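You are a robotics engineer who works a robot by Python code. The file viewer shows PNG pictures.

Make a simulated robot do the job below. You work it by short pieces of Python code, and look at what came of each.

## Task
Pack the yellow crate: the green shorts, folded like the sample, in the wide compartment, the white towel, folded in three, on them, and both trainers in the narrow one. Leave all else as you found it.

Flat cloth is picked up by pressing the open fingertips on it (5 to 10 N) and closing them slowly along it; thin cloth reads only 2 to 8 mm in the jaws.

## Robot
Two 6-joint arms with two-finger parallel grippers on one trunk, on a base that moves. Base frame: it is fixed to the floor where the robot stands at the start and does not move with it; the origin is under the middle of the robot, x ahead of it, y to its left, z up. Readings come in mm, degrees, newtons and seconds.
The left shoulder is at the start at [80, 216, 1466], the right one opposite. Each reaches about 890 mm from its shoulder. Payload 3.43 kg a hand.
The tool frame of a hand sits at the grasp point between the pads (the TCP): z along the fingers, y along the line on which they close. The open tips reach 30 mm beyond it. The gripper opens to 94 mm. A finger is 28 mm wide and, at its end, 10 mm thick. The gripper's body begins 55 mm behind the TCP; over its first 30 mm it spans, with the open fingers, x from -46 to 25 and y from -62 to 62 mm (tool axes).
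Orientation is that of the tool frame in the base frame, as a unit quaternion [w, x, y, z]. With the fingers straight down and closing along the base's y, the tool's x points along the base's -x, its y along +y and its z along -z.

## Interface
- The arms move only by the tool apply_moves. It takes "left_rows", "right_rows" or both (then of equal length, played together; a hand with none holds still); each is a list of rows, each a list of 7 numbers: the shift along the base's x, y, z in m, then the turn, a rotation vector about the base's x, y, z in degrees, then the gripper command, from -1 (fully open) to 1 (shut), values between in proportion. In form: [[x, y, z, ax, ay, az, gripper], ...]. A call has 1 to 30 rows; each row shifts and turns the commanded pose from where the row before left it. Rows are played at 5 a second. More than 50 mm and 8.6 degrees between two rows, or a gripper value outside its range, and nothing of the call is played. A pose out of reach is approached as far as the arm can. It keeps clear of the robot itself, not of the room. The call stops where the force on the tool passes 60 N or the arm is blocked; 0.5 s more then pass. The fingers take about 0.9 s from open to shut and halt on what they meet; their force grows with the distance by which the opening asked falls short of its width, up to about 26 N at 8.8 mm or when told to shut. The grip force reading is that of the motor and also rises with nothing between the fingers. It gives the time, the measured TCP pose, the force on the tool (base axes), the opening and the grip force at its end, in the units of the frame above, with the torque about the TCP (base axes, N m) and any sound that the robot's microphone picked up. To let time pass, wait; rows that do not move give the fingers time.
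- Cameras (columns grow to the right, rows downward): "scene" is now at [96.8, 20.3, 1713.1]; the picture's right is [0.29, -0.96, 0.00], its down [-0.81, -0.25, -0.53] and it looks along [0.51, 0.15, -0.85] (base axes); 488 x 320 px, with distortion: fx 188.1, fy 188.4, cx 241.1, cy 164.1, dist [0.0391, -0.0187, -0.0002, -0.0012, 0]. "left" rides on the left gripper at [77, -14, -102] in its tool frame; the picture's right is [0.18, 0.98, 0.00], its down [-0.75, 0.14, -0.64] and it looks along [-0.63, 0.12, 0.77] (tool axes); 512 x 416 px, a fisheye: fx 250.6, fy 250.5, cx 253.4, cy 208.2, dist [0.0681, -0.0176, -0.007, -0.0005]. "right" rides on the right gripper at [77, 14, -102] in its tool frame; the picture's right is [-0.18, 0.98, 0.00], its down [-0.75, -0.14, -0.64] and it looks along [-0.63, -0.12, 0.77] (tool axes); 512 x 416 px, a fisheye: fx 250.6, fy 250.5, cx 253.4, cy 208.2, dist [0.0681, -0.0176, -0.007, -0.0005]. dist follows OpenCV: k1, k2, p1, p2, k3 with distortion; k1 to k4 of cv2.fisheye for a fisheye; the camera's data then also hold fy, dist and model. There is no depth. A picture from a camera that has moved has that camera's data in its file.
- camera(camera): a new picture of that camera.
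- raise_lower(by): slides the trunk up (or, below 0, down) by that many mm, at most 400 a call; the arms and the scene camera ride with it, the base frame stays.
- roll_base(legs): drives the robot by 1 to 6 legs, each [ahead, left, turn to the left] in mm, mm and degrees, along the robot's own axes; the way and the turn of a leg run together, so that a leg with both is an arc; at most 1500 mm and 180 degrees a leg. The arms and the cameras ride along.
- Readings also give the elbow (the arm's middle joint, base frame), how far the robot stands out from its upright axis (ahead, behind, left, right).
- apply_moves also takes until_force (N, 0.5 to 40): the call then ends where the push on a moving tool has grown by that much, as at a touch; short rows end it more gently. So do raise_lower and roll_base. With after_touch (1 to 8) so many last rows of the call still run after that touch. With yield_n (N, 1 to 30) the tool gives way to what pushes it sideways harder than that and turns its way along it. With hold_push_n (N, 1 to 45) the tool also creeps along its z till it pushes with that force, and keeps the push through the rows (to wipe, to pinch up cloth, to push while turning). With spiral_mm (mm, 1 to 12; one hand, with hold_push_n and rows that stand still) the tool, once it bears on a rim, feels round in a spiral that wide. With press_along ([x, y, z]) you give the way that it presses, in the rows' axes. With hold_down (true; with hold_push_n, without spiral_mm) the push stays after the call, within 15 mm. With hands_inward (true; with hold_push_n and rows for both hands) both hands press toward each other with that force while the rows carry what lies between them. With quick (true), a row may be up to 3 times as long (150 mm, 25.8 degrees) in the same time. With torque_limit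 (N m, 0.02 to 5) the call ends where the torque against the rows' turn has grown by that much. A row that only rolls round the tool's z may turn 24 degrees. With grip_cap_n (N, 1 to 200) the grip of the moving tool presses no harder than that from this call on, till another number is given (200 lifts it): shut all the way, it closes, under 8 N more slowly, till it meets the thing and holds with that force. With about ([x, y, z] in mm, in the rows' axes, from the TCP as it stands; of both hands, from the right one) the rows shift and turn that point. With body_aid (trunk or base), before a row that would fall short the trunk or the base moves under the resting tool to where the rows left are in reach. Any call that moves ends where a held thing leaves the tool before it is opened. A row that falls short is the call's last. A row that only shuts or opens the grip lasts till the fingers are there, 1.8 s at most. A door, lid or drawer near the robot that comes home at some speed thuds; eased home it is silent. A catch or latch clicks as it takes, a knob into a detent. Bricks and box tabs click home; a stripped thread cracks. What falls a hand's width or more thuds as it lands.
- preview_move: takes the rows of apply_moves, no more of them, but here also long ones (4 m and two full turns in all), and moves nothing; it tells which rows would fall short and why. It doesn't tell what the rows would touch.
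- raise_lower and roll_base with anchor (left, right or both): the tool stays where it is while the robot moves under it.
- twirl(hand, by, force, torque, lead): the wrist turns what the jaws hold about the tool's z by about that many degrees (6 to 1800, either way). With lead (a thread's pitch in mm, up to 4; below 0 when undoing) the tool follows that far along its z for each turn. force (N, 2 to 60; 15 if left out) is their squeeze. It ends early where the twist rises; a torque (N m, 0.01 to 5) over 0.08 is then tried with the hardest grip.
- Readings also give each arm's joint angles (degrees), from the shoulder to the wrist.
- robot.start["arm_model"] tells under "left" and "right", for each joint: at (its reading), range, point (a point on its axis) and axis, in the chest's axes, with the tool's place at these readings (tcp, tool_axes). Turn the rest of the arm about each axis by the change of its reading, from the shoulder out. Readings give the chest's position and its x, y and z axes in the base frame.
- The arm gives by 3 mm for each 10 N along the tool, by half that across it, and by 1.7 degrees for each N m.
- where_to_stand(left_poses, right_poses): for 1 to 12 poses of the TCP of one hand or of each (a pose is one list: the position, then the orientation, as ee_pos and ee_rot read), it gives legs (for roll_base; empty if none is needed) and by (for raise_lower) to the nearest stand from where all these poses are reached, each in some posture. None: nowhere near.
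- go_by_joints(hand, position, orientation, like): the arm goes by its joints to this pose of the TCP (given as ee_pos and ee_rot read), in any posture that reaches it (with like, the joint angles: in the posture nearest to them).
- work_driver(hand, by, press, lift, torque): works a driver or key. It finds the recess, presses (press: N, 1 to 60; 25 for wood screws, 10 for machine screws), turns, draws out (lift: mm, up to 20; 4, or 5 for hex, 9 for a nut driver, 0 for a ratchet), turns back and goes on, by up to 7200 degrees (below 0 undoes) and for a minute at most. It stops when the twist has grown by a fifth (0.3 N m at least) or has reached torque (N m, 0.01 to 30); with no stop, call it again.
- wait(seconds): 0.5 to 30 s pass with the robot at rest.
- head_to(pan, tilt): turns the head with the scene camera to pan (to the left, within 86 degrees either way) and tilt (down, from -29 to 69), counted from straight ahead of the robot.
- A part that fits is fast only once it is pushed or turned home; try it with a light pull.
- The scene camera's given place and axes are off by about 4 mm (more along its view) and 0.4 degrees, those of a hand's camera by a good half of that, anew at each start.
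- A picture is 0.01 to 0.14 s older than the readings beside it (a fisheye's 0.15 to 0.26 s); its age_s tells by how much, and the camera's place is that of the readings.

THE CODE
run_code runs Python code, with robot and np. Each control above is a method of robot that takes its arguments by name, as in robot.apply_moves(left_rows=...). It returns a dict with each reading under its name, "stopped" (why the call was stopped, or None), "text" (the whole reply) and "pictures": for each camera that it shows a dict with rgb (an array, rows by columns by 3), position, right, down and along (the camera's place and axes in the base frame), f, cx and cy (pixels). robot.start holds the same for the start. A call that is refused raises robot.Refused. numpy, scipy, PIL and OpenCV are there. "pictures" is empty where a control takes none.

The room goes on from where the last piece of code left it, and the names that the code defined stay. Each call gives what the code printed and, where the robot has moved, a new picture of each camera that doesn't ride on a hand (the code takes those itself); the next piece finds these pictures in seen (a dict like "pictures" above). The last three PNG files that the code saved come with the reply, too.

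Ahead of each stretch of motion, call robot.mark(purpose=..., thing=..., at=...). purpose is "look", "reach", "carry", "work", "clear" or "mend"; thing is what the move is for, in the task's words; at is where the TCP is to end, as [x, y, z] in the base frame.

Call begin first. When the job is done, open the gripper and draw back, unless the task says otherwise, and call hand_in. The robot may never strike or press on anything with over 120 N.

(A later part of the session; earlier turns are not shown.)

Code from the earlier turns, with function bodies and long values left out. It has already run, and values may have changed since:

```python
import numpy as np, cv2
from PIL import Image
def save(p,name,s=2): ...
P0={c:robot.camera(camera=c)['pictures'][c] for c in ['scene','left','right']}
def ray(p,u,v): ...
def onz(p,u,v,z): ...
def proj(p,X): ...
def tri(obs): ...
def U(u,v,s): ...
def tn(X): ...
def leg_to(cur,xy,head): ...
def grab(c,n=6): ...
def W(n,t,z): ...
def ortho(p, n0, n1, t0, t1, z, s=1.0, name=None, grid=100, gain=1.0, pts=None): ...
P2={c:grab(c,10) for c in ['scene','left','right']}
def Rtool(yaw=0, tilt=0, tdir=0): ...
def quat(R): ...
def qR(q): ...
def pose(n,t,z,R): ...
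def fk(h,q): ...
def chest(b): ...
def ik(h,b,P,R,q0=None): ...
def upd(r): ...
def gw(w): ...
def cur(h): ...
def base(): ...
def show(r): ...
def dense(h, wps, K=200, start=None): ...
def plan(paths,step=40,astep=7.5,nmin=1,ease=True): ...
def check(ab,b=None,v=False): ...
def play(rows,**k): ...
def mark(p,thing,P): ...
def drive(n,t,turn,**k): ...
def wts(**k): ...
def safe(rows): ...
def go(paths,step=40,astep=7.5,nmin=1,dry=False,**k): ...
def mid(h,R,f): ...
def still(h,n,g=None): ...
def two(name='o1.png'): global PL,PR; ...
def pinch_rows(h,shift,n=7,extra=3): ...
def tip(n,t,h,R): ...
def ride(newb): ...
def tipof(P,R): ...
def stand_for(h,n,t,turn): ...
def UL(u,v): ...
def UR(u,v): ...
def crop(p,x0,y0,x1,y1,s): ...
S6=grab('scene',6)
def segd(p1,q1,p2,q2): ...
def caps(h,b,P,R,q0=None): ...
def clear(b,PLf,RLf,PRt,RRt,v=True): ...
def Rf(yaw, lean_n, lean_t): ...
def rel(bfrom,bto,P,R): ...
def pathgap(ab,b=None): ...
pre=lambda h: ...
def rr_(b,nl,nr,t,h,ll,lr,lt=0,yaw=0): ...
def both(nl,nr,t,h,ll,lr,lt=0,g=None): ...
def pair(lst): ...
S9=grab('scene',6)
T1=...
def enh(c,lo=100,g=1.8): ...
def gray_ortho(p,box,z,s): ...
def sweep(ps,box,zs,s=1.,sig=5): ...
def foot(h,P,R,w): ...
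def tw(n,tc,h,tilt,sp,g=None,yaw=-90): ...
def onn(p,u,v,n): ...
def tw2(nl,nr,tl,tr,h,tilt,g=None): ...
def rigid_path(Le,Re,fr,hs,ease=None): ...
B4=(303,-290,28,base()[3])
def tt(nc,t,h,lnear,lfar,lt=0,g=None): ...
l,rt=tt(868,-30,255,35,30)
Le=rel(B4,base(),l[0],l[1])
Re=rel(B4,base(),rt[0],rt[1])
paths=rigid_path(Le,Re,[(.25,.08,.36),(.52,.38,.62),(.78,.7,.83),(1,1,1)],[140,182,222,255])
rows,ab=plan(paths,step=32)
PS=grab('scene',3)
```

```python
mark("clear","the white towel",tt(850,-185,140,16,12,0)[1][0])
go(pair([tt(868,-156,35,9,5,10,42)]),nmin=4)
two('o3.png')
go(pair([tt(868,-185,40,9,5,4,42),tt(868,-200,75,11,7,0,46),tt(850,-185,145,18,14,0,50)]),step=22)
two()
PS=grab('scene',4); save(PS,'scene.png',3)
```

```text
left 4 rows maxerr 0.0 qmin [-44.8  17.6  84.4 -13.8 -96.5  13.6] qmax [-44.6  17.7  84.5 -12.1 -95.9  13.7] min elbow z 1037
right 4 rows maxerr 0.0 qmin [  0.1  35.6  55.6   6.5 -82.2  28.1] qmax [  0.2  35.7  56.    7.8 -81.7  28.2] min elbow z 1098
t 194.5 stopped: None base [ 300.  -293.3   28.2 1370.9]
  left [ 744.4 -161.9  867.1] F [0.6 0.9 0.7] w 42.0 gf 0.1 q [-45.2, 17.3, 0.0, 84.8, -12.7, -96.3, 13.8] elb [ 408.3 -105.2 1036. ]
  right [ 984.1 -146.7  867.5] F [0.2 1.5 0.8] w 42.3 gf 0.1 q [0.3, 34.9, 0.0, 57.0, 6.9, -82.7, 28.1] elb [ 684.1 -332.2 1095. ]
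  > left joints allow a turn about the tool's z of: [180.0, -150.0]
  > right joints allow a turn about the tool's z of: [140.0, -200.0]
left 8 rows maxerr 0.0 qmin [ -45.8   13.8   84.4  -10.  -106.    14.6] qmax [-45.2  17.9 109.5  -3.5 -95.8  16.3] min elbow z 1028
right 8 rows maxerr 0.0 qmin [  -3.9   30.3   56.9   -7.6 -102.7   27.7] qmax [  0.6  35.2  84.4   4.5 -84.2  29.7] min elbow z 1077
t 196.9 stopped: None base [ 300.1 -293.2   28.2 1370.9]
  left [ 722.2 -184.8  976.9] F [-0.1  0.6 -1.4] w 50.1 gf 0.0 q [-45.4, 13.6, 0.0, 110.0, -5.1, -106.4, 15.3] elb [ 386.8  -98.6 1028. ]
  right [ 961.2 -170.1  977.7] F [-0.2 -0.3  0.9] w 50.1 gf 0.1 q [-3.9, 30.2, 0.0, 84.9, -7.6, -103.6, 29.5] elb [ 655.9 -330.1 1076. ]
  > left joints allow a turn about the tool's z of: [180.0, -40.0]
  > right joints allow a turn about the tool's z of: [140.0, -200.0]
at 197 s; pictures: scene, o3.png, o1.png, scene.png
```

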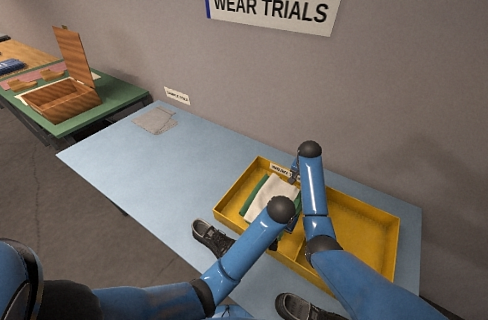

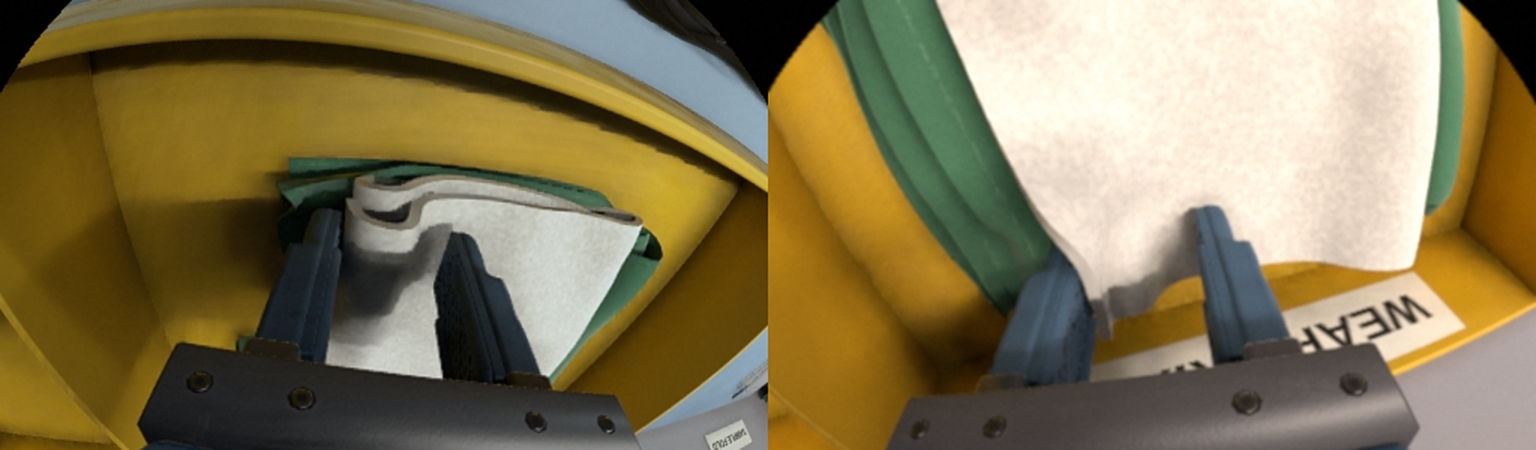

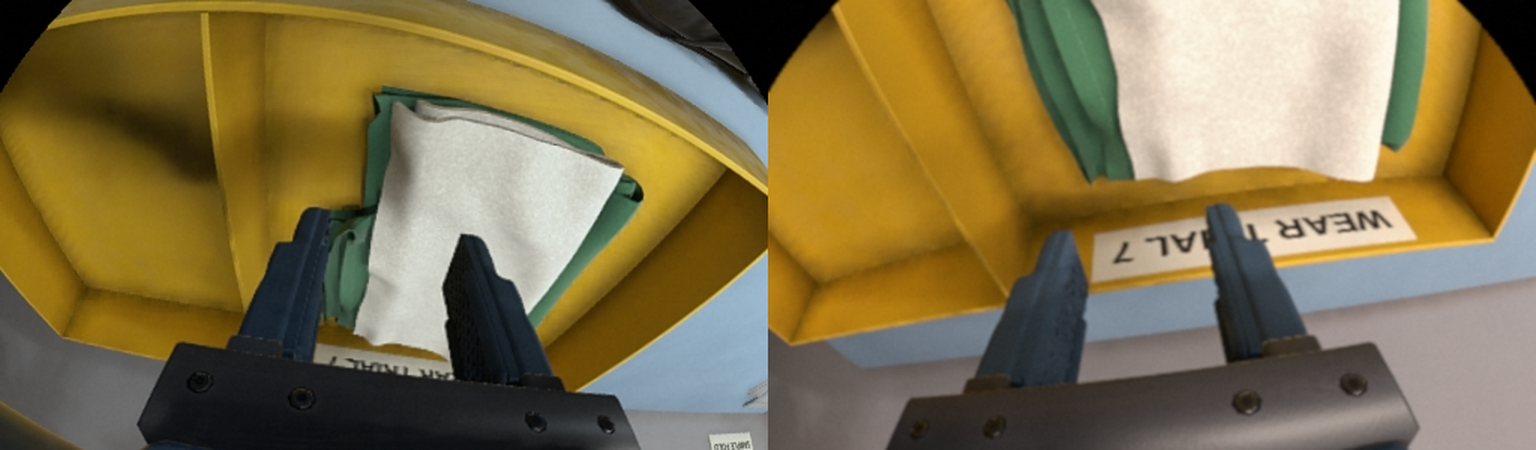

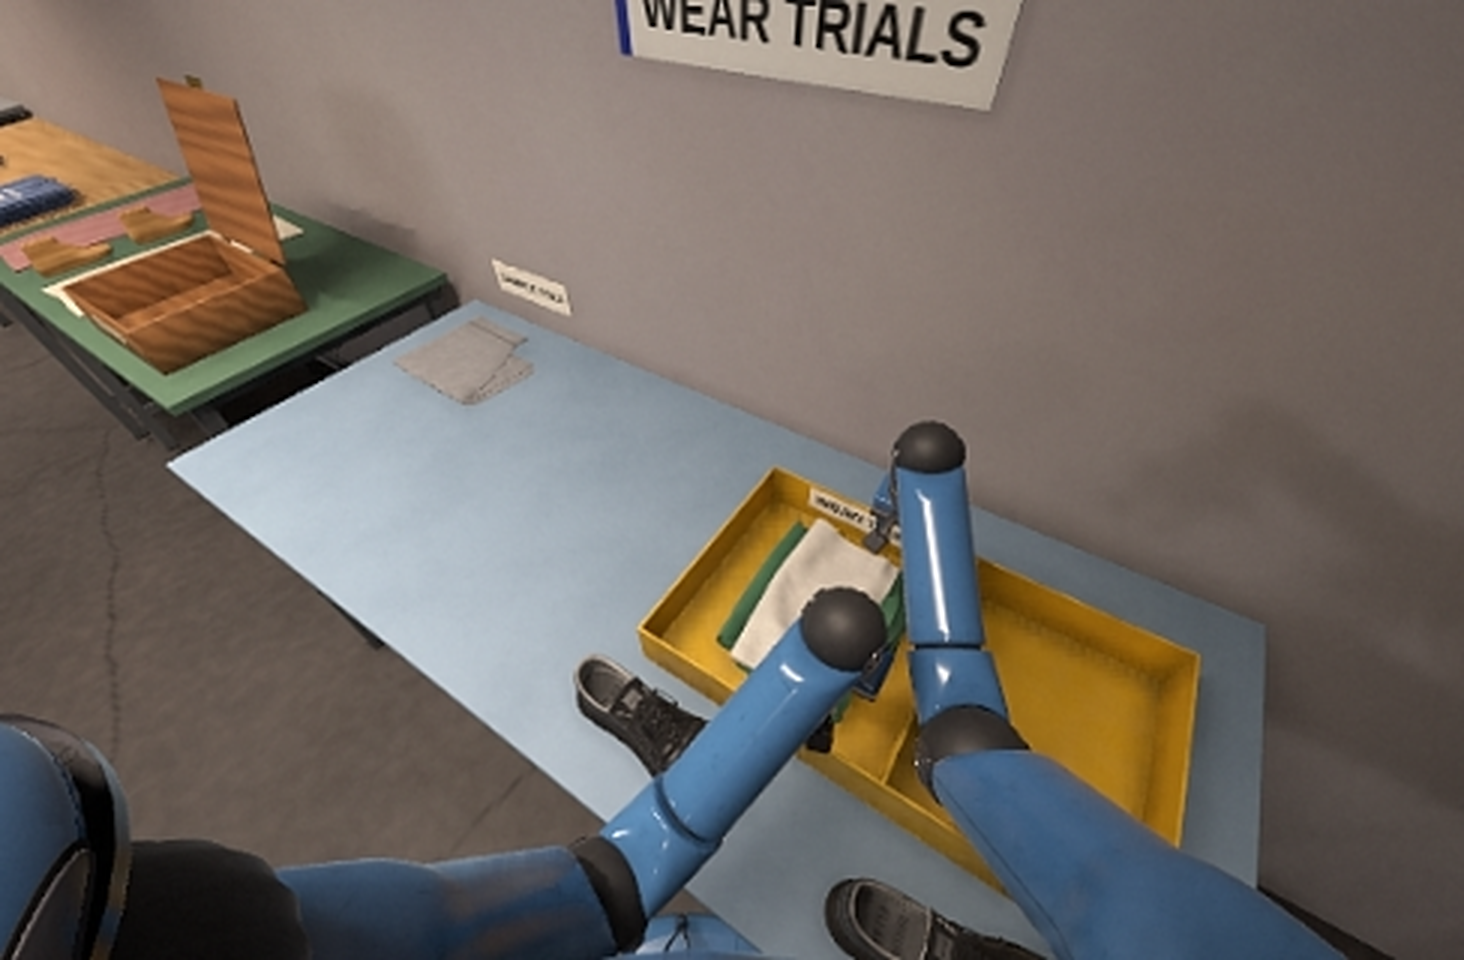

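```python
im1=ortho(S9,470,700,-650,200,900,1.8,grid=50); im2=ortho(S9,470,700,-650,200,815,1.8,grid=50)
Image.fromarray(enh(np.vstack([im1,im2]),0,1.7)).save('a.png')
Image.fromarray(enh(np.hstack([ortho(P2['right'],500,680,-100,200,900,3,grid=25),ortho(P0['left'],500,680,-100,200,900,3,grid=25)]),0,1.3)).save('b.png')
def one(h,b,n,t,hh,R):
    q,e,el,wr=ik(h,b,tip(n,t,hh,R),R); print('  ',h,(n,t,hh),q.round(),round(e),el.round())
for b in ((230,-250,0,1440),(260,-260,0,1440),(260,-260,0,1400),(240,-260,-10,1440)):
    print(b)
    one('left',b,580,60,160,Rtool(-90,10));one('left',b,580,60,55,Rtool(-90,0));one('left',b,580,60,170,Rtool(-90,0));one('left',b,805,-358,175,Rtool(0,0));one('left',b,805,-358,60,Rtool(0,0))
    one('right',b,570,-375,55,Rtool(-80,0));one('right',b,570,-375,170,Rtool(-80,0));one('right',b,805,-500,175,Rtool(0,0));one('right',b,805,-500,60,Rtool(0,0))
```

```text
(230, -250, 0, 1440)
   left (580, 60, 160) [  22.  -14.  131.    4. -108. -111.] 0 [ 263.  -53. 1079.]
   left (580, 60, 55) [  19.  -11.  110.   -0.  -99. -109.] 0 [ 279.  -45. 1077.]
   left (580, 60, 170) [  19.  -10.  129.   -0. -115. -109.] 15 [ 286.  -43. 1077.]
   left (805, -358, 175) [-33.  43.  57.   0. -99.  33.] 0 [ 538. -183. 1198.]
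   left (805, -358, 60) [-33.  52.  17.   0. -69.  33.] 0 [ 568. -203. 1246.]
   right (570, -375, 55) [-19. -13. 112.   0. -99.  99.] 0 [ 268. -480. 1079.]
   right (570, -375, 170) [ -19.  -11.  131.    0. -115.   99.] 15 [ 276. -477. 1078.]
   right (805, -500, 175) [   4.   25.   87.    0. -112.   -4.] 0 [ 497. -479. 1128.]
   right (805, -500, 60) [  4.  23.  69.   0. -92.  -4.] 0 [ 487. -478. 1122.]
(260, -260, 0, 1440)
   left (580, 60, 160) [  28.  -18.  135.    5. -108. -116.] 0 [ 273.  -79. 1084.]
   left (580, 60, 55) [  23.  -15.  114.   -0.  -99. -113.] 0 [ 287.  -67. 1080.]
   left (580, 60, 170) [  23.  -14.  133.   -0. -115. -113.] 14 [ 295.  -64. 1079.]
   left (805, -358, 175) [ -34.   36.   68.    0. -104.   34.] 0 [ 542. -181. 1170.]
   left (805, -358, 60) [-34.  38.  45.   0. -82.  34.] 0 [ 548. -185. 1176.]
   right (570, -375, 55) [-24. -17. 115.   0. -99. 104.] 0 [ 277. -503. 1082.]
   right (570, -375, 170) [ -24.  -15.  134.    0. -115.  104.] 13 [ 285. -499. 1081.]
   right (805, -500, 175) [   3.   21.   94.    0. -115.   -3.] 0 [ 501. -484. 1114.]
   right (805, -500, 60) [  3.  18.  77.   0. -95.  -3.] 0 [ 486. -483. 1107.]
(260, -260, 0, 1400)
   left (580, 60, 160) [  28.  -15.  140.    5. -115. -115.] 3 [ 287.  -72. 1041.]
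   left (580, 60, 55) [  23.  -14.  120.   -0. -106. -113.] 0 [ 291.  -66. 1040.]
   left (580, 60, 170) [  23.  -15.  139.   -0. -115. -113.] 33 [ 287.  -67. 1040.]
   left (805, -358, 175) [ -34.   38.   73.    0. -111.   34.] 0 [ 548. -185. 1136.]
   left (805, -358, 60) [-34.  36.  55.   0. -91.  34.] 0 [ 541. -180. 1129.]
   right (570, -375, 55) [ -24.  -16.  122.    0. -106.  104.] 0 [ 281. -501. 1042.]
   right (570, -375, 170) [ -24.  -17.  141.    0. -115.  104.] 32 [ 278. -503. 1042.]
   right (805, -500, 175) [   3.   20.  100.    0. -115.   -3.] 20 [ 498. -484. 1072.]
   right (805, -500, 60) [   3.   18.   84.    0. -102.   -3.] 0 [ 487. -483. 1067.]
(240, -260, -10, 1440)
   left (580, 60, 160) [  44.  -19.  135.    6. -108. -121.] 0 [ 289. -106. 1085.]
   left (580, 60, 55) [  38.  -16.  115.   -0.  -99. -118.] 0 [ 299.  -92. 1082.]
   left (580, 60, 170) [  38.  -15.  134.   -0. -115. -118.] 13 [ 307.  -88. 1080.]
   left (805, -358, 175) [ -23.   32.   75.    0. -107.   33.] 0 [ 543. -185. 1153.]
   left (805, -358, 60) [-23.  32.  55.   0. -87.  33.] 0 [ 542. -184. 1152.]
   right (570, -375, 55) [ -31.   -7.  107.    0. -100.  101.] 0 [ 272. -490. 1076.]
   right (570, -375, 170) [ -31.   -6.  125.    0. -115.  101.] 15 [ 280. -487. 1076.]
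   right (805, -500, 175) [  -8.   30.   79.    0. -109.   -2.] 0 [ 493. -492. 1144.]
   right (805, -500, 60) [ -8.  29.  60.   0. -89.  -2.] 0 [ 488. -492. 1141.]
at 197 s; pictures: a.png, b.png
```

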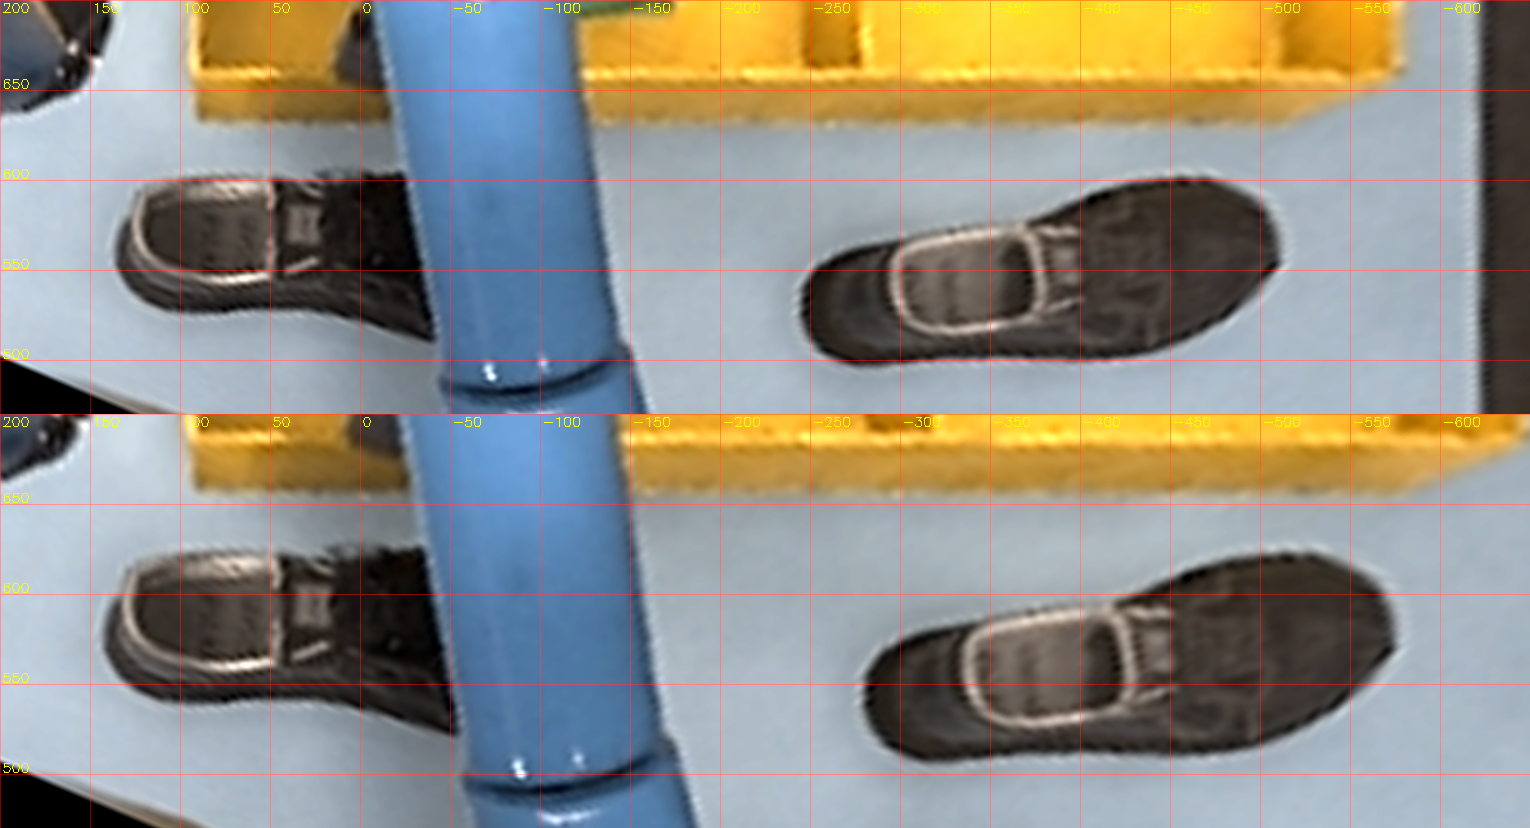

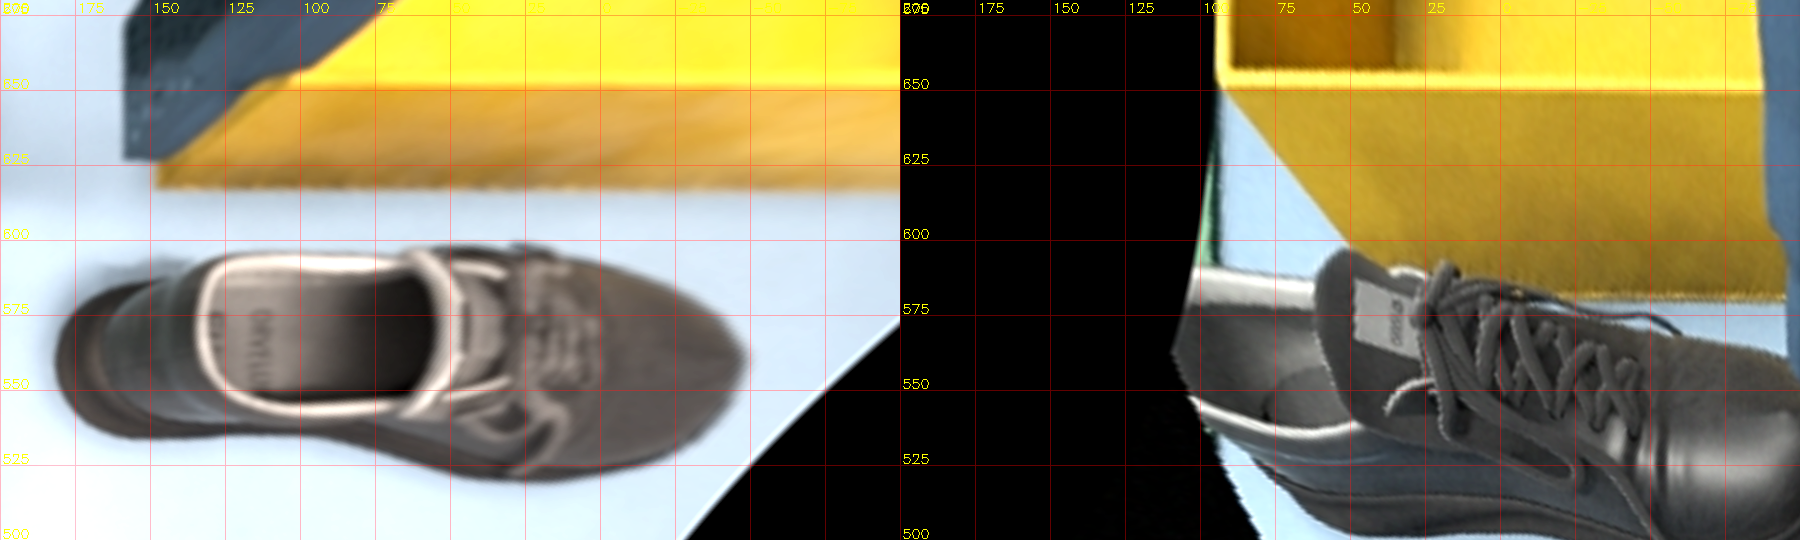

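```python
mark("reach","the trainers",tip(572,40,155,Rtool(-90,8)))
show(robot.raise_lower(by=70))
B6=(250,-260,0,base()[3])
Rl=Rtool(-90,9);Rr=Rtool(-83,9)
tl=rel(B6,base(),tip(575,35,155,Rl),Rl); tr=rel(B6,base(),tip(553,-393,155,Rr),Rr)
print(tipof(*tl),tipof(*tr))
ml=mid('left',tl[1],.5); mr=mid('right',tr[1],.5)
l0=tipof(*cur('left'));r0=tipof(*cur('right'))
paths={'left':[(tl[0],tl[1],94)],'right':[(tr[0],tr[1],94)]}
rows,ab=plan(paths); g=pathgap(ab); print(g); check(ab); print(safe(rows))
```

```text
t 198.3 stopped: None base [ 300.  -293.2   28.2 1440.5]
  left [ 721.9 -184.7 1046.3] F [0.5 0.7 0. ] w 50.1 gf 0.1 q [-45.4, 13.6, 0.0, 109.9, -5.1, -106.3, 15.3] elb [ 386.1  -99.2 1097. ]
  right [ 960.4 -169.5 1046.9] F [ 0.  -0.4  2.3] w 50.1 gf 0.0 q [-4.0, 30.1, 0.0, 84.9, -7.6, -103.5, 29.5] elb [ 655.9 -330.1 1146. ]
[447.  120.3 155. ] [ 629.8 -267.2  155. ]
[27, 56, 87, 103, 116, 134, 157, 182, 210, 240, 271, 271]
left 12 rows maxerr 0.0 qmin [ -43.4  -18.4  112.4   -4.3 -110.5 -109.6] qmax [  20.8   11.5  135.2    3.3 -107.1   10.4] min elbow z 1076
right 12 rows maxerr 0.0 qmin [ -23.9  -21.7   88.    -7.4 -112.9   32.6] qmax [  -4.4   27.9  136.5   -3.8 -104.8  105.6] min elbow z 1077
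True
at 198 s; pictures: scene
```

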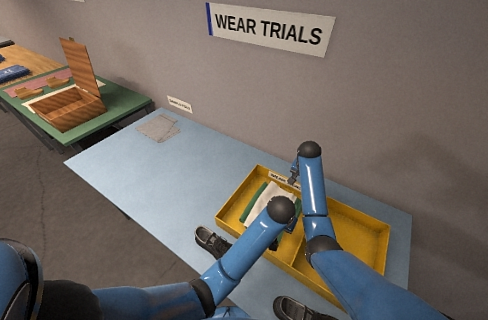

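```python
play(rows); drive(*B6[:3])
PL=grab('left',5);PR=grab('right',5); K1=(PL,PR)
two()
im1=ortho(PL,490,670,-160,170,860,2.4,grid=25,pts=foot('left',*cur('left'),94)); im2=ortho(PR,470,650,-590,-260,860,2.4,grid=25,pts=foot('right',*cur('right'),94))
Image.fromarray(enh(np.hstack([im1,im2]),0,1.3)).save('o2.png')
PS=grab('scene',5); save(PS,'scene.png',3)
```

```text
t 201.2 stopped: None base [ 300.  -293.3   28.2 1440.5]
  left [442.2 118.  988.2] F [ 1.  -0.1  0.4] w 92.1 gf 0.1 q [21.6, -18.9, 0.0, 134.7, 3.9, -107.6, -110.1] elb [ 218.1 -126.3 1086. ]
  right [ 625.6 -269.   987.8] F [1.3 0.3 2.3] w 92.1 gf 0.1 q [-24.4, -22.1, 0.0, 136.9, -4.1, -106.7, 106.0] elb [ 413.  -524.6 1091. ]
  > left joints allow a turn about the tool's z of: [60.0, -280.0]
  > right joints allow a turn about the tool's z of: [60.0, -270.0]
t 203.0 stopped: None base [ 254.5 -260.6    0.6 1440.5]
  left [567.7  36.2 988.4] F [-0.4  0.8  1. ] w 92.1 gf 0.0 q [21.2, -18.8, 0.0, 134.7, 3.7, -107.6, -109.8] elb [ 254.  -73. 1086.]
  right [ 548.2 -391.7  987.9] F [0.2 0.4 1.9] w 92.1 gf 0.1 q [-24.2, -22.0, 0.0, 136.9, -4.0, -106.8, 105.6] elb [ 239.8 -516.5 1091. ]
at 203 s; pictures: scene, o1.png, o2.png, scene.png
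```

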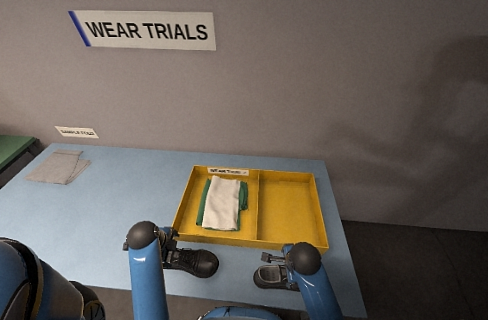

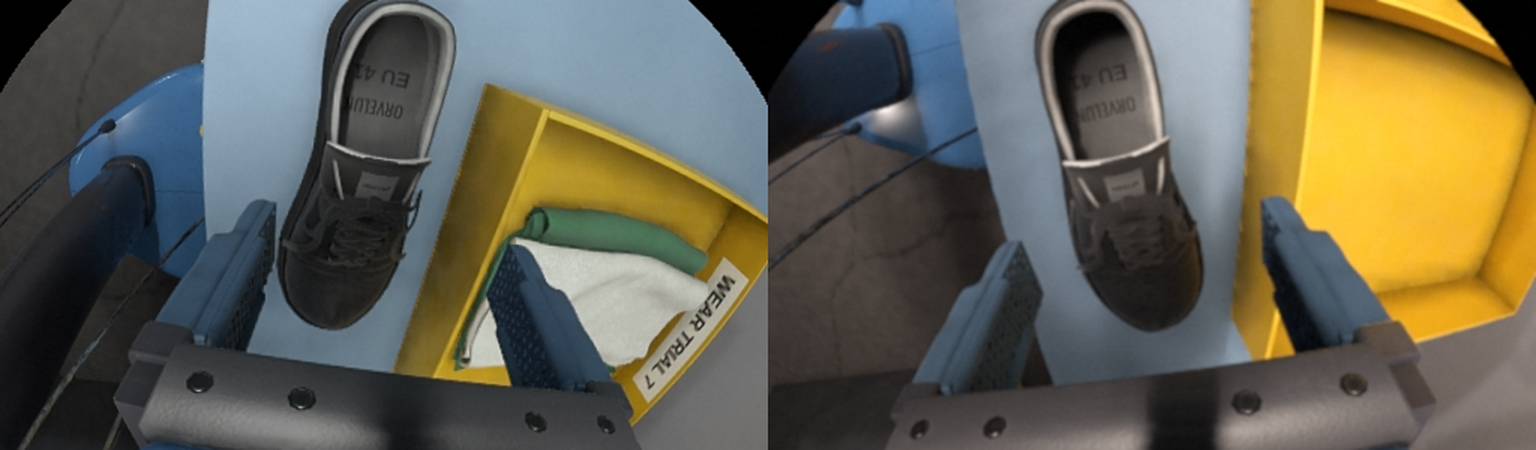

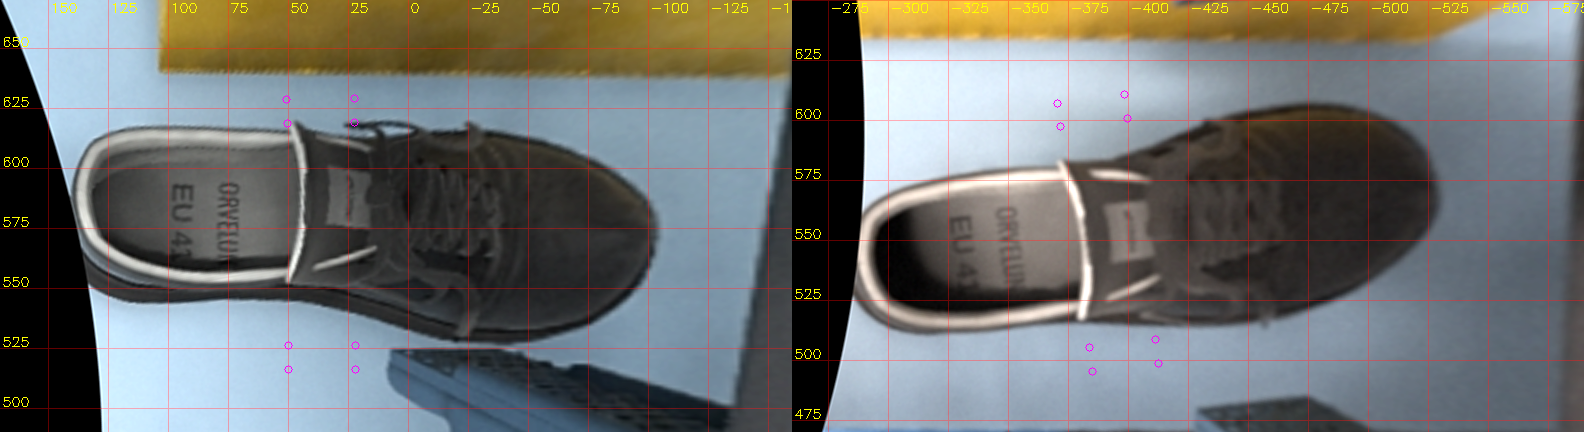

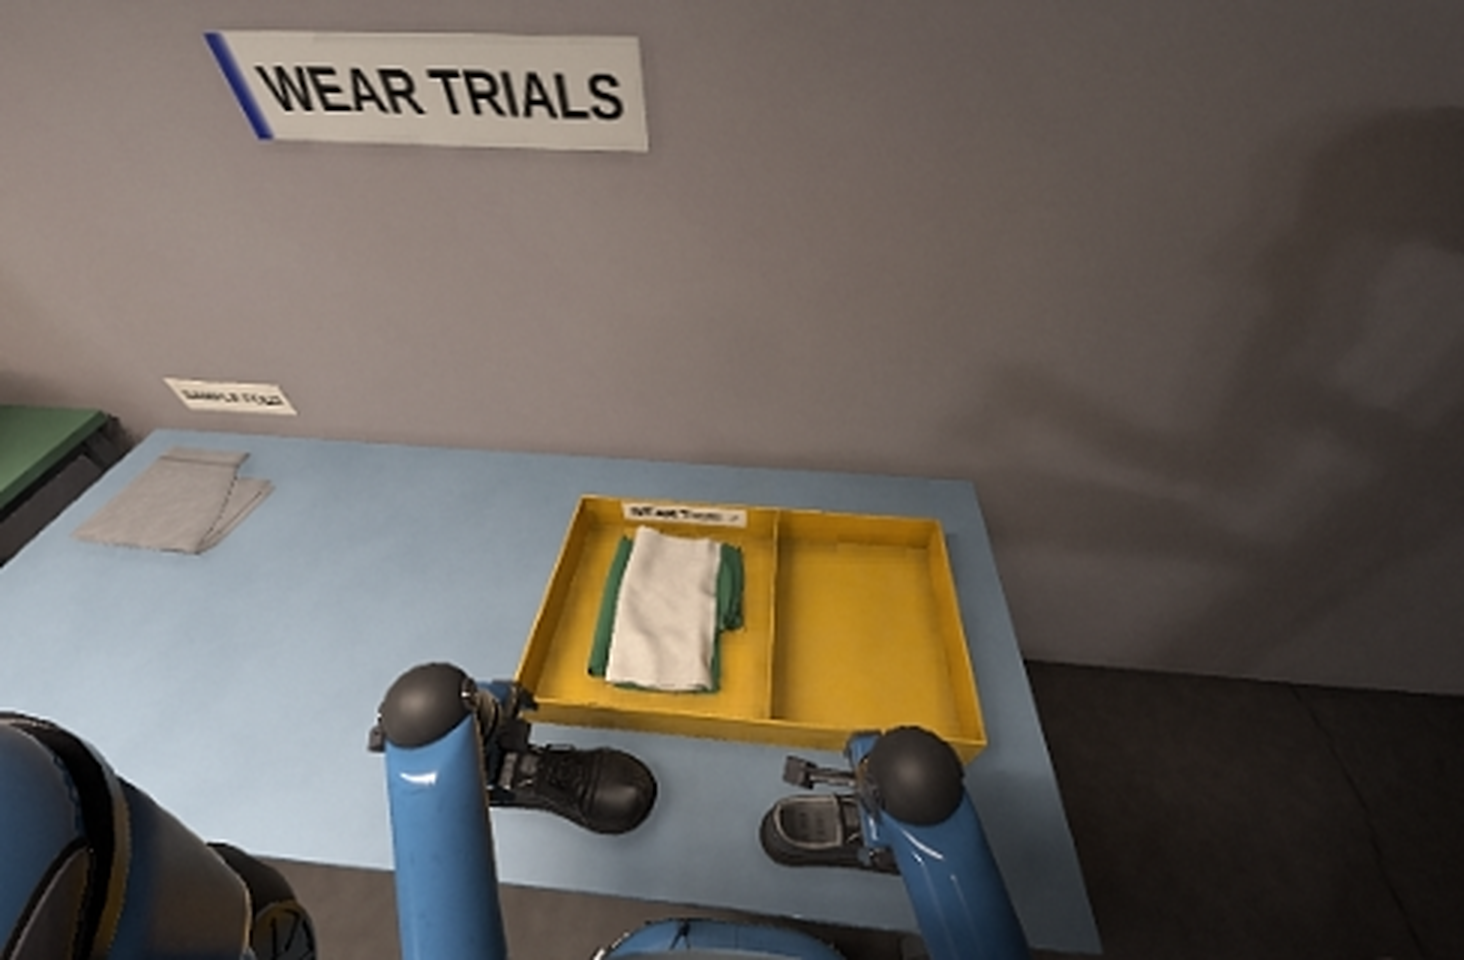

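```python
Rl=Rtool(-91,0);Rr=Rtool(-83,0)
mark("reach","the trainers",tip(579,36,38,Rl))
go({'left':[(tip(579,36,112,Rtool(-91,2)),Rtool(-91,2),94),(tip(579,36,38,Rl),Rl,94)],'right':[(tip(550,-389,112,Rtool(-83,2)),Rtool(-83,2),94),(tip(550,-389,38,Rr),Rr,94)]},step=20)
two('o2.png')
```

```text
left 7 rows maxerr 0.0 qmin [  17.4  -18.   111.    -0.  -107.5 -109.8] qmax [  20.3  -15.3  132.2    2.9  -95.7 -109. ] min elbow z 1081
right 7 rows maxerr 0.0 qmin [ -24.   -22.1  114.6   -3.2 -106.5  105. ] qmax [-21.4 -20.  135.1   0.  -94.6 106.3] min elbow z 1087
t 204.9 stopped: None base [ 254.4 -260.6    0.7 1440.5]
  left [578.1  36.4 871.2] F [-0.2  0.9  1.4] w 92.1 gf 0.1 q [17.6, -15.2, 0.0, 111.0, 0.2, -95.8, -108.7] elb [ 274.1  -61.  1081. ]
  right [ 549.1 -388.2  870.9] F [ 1.3 -0.3  2.3] w 92.1 gf 0.0 q [-21.6, -19.6, 0.0, 114.3, -0.3, -94.5, 104.5] elb [ 251.2 -506.8 1087. ]
  > left joints allow a turn about the tool's z of: [60.0, -280.0]
  > right joints allow a turn about the tool's z of: [60.0, -270.0]
at 205 s; pictures: scene, o2.png
```

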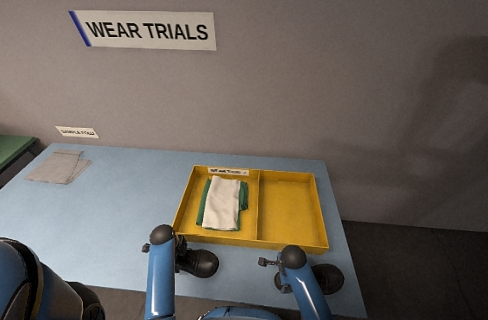

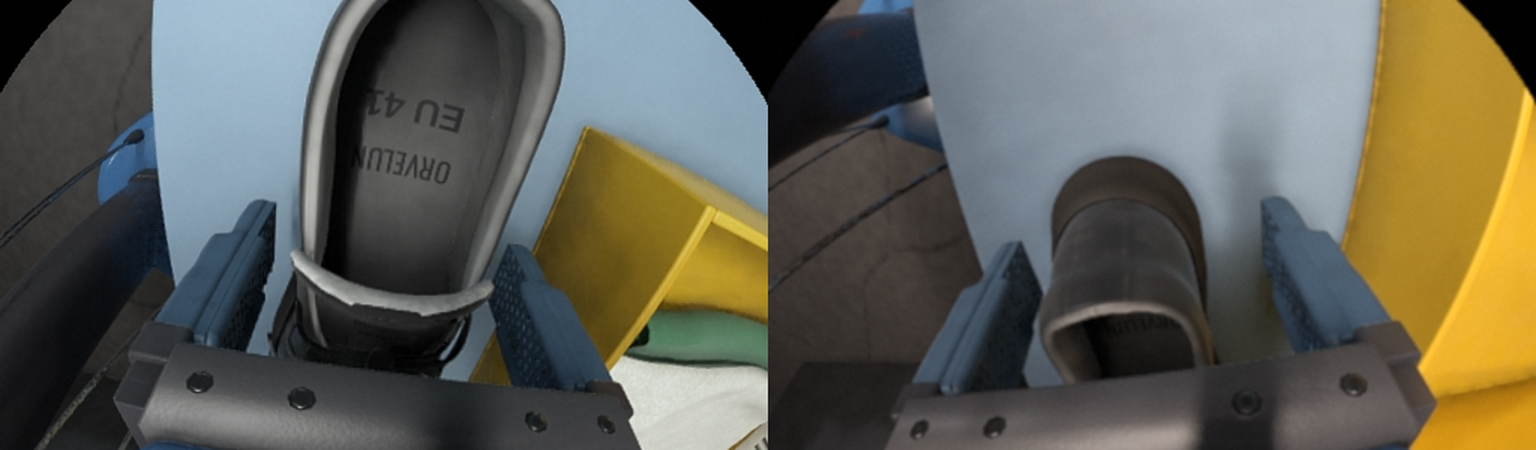

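```python
PS2=grab('scene',6); PR=grab('right',5)
a1=ortho(PS,440,700,-750,-230,815,2,grid=50); a2=ortho(PS2,440,700,-750,-230,815,2,grid=50)
Image.fromarray(enh(np.vstack([a1,a2]),0,2.2)).save('a.png')
save(PR,'right.png',2)
print('heel sole',tn(onz(PR,*UR(1120,156),812)),'collar',tn(onz(PR,*UR(1118,308),890)),tn(onz(PR,*UR(1118,308),900)))
print(tn(PR['position']))
```

```text
heel sole [ 540.1 -357.7  812. ] collar [ 542.  -378.5  890. ] [ 543.5 -370.3  900. ]
[ 554.2 -310.8  973.1]
at 205 s; pictures: a.png, right.png
```

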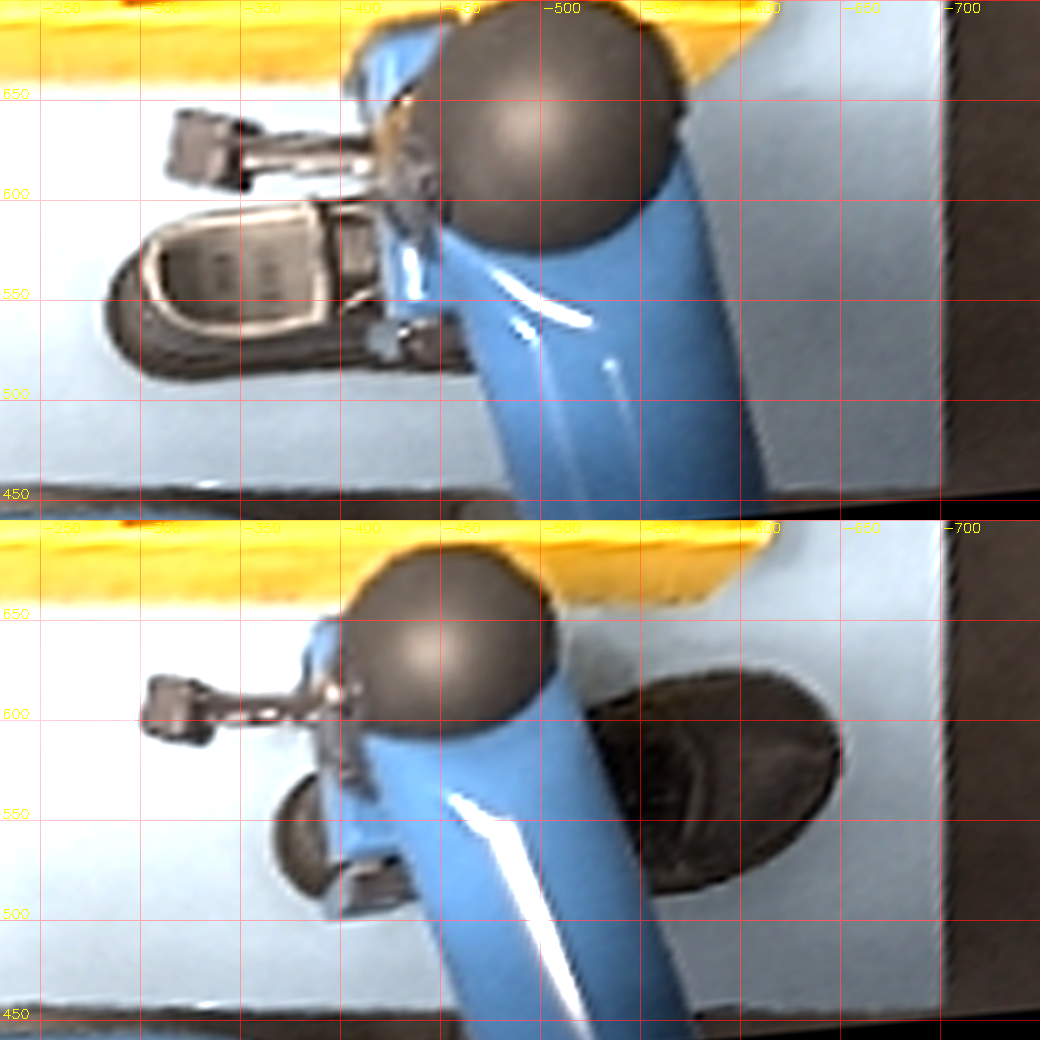

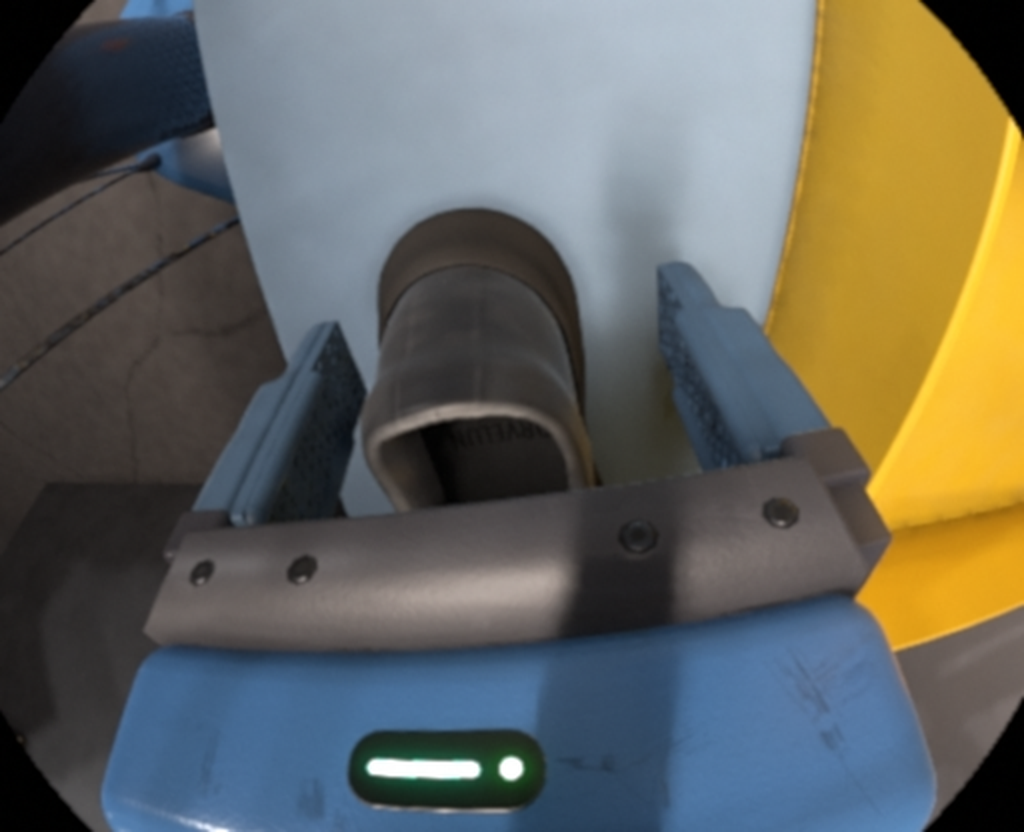

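```python
PL=grab('left',5)
for n,o in dict(tong_near=[(K1[0],*UL(328,143)),(PL,*UL(294,254))],tong_far=[(K1[0],*UL(431,160)),(PL,*UL(492,287))],tong_mid=[(K1[0],*UL(378,163)),(PL,*UL(390,300))],text=[(K1[0],*UL(385,109)),(PL,*UL(408,168))]).items():
    X,e=tri(o); print(n,tn(X),e)
print('right tongue at z=910',tn(onz(K1[1],*UR(1063,163),910)),tn(onz(K1[1],*UR(1168,139),910)))
print('right collar now',tn(onz(PR,*U(365,440,2),895)),tn(onz(PR,*U(580,445,2),895)))
save(PL,'left.png',2)
```

```text
tong_near [550.8  57.1 886. ] [0.7, 0.7]
tong_far [610.2  54.3 883.1] [0.7, 0.7]
tong_mid [578.5  51.  892.5] [0.3, 0.3]
text [582.5  74.9 853.5] [2.4, 2.4]
right tongue at z=910 [ 521.7 -366.1  910. ] [ 572.8 -360.2  910. ]
right collar now [ 519.6 -381.1  895. ] [ 566.  -385.4  895. ]
at 205 s; pictures: left.png
```

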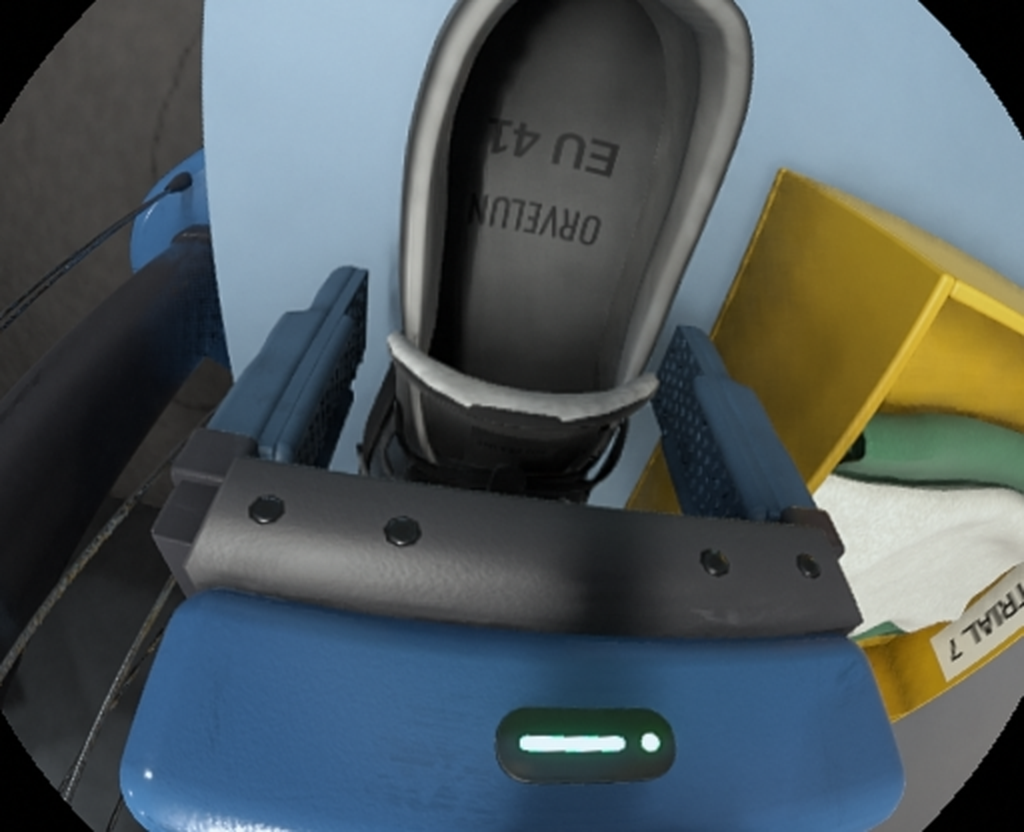

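```python
Rr=Rtool(-82,0)
mark("mend","the trainers",tip(550,-468,38,Rr))
go({'right':[(tip(544,-410,41,Rr),Rr,94),(tip(551,-468,38,Rr),Rr,94)]},step=16)
PR=grab('right',3);PL=grab('left',2)
Image.fromarray(np.hstack([PL['rgb'][:300],PR['rgb'][:300]])).resize((1536,450),Image.LANCZOS).save('o1.png')
Image.fromarray(enh(ortho(PR,480,620,-520,-350,886,4,grid=25,pts=foot('right',*cur('right'),92)),0,1.4)).save('o2.png')
```

```text
right 7 rows maxerr 0.0 qmin [-20.3 -23.2 115.5  -0.1 -94.5  84. ] qmax [ -1.3 -21.  117.2   0.  -93.8 103.4] min elbow z 1089
t 206.6 stopped: None base [ 254.5 -260.6    0.7 1440.5]
  left [578.3  36.4 871.3] F [-0.2  0.9  1.4] w 92.1 gf 0.1 q [17.6, -15.3, 0.0, 111.1, 0.2, -95.8, -108.7] elb [ 273.3  -61.7 1081. ]
  right [ 551.7 -468.2  871.3] F [1.2 0.5 1.8] w 92.1 gf 0.1 q [-1.1, -21.7, 0.0, 115.9, 0.2, -94.3, 83.5] elb [ 232.9 -476.3 1090. ]
  > right joints allow a turn about the tool's z of: [80.0, -250.0]
at 207 s; pictures: scene, o1.png, o2.png
```

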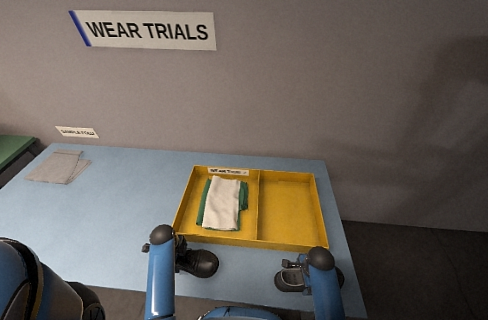

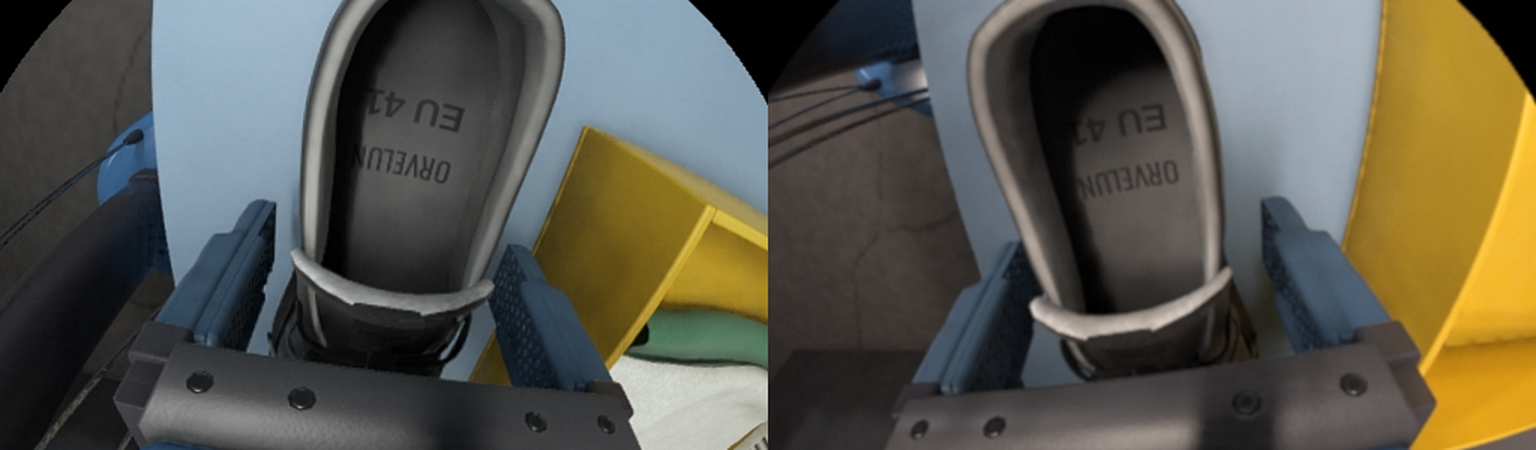

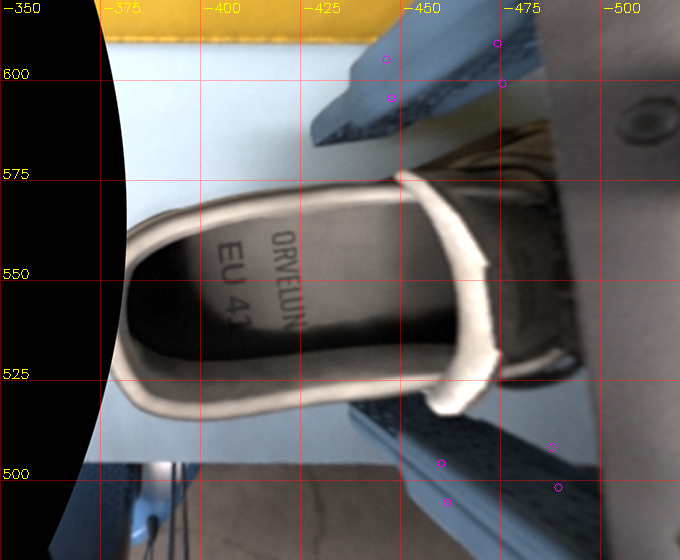

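```python
mark("carry","the trainers",tip(579,36,85,Rl))
def grip_rows(h): return [[0,0,0,0,0,0,g] for g in (gw(82),gw(72),gw(62),gw(50),1.,1.,1.)]
play({'left_rows':grip_rows('left'),'right_rows':grip_rows('right')})
up=lambda:[[0,0,z,0,0,0,1.] for z in (.008,.016,.02,.012)]+[[0,0,0,0,0,0,1.]]*2
play({'left_rows':up(),'right_rows':up()})
two()
PS=grab('scene',3); save(PS,'scene.png',3)
```

```text
t 209.6 stopped: None base [ 254.4 -260.6    0.7 1440.5]
  left [577.8  36.7 872.3] F [ 1.4 -0.1  3.9] w 42.3 gf 20.3 q [17.4, -15.3, 0.0, 111.2, -0.1, -95.8, -108.5] elb [ 272.7  -60.9 1081. ]
  right [ 550.6 -467.9  872.8] F [-2.6 -1.   5.6] w 44.7 gf 22.6 q [-1.0, -21.8, 0.0, 116.1, 0.3, -94.6, 83.3] elb [ 232.2 -477.  1090. ]
  > left_mean force: [-0.86, 0.24, 2.47]
  > right_mean force: [0.21, -0.06, 3.3]
  > left joints allow a turn about the tool's z of: [60.0, -280.0]
  > right joints allow a turn about the tool's z of: [80.0, -250.0]
t 210.9 stopped: None base [ 254.4 -260.6    0.7 1440.5]
  left [578.1  36.7 927.3] F [ 0.9  0.1 -1.2] w 39.6 gf 22.4 q [17.3, -14.5, 0.0, 120.6, -0.3, -106.2, -108.5] elb [ 277.8  -59.2 1081. ]
  right [ 551.5 -468.1  927.7] F [-0.  -0.6 -2.2] w 39.9 gf 23.9 q [-1.2, -21.3, 0.0, 125.8, 0.2, -104.7, 83.4] elb [ 235.8 -476.5 1090. ]
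  > left_mean force: [0.22, 0.52, -0.79]
  > right_mean force: [0.27, -0.54, -1.87]
  > left joints allow a turn about the tool's z of: [60.0, -280.0]
  > right joints allow a turn about the tool's z of: [80.0, -250.0]
at 211 s; pictures: scene, o1.png, scene.png
```

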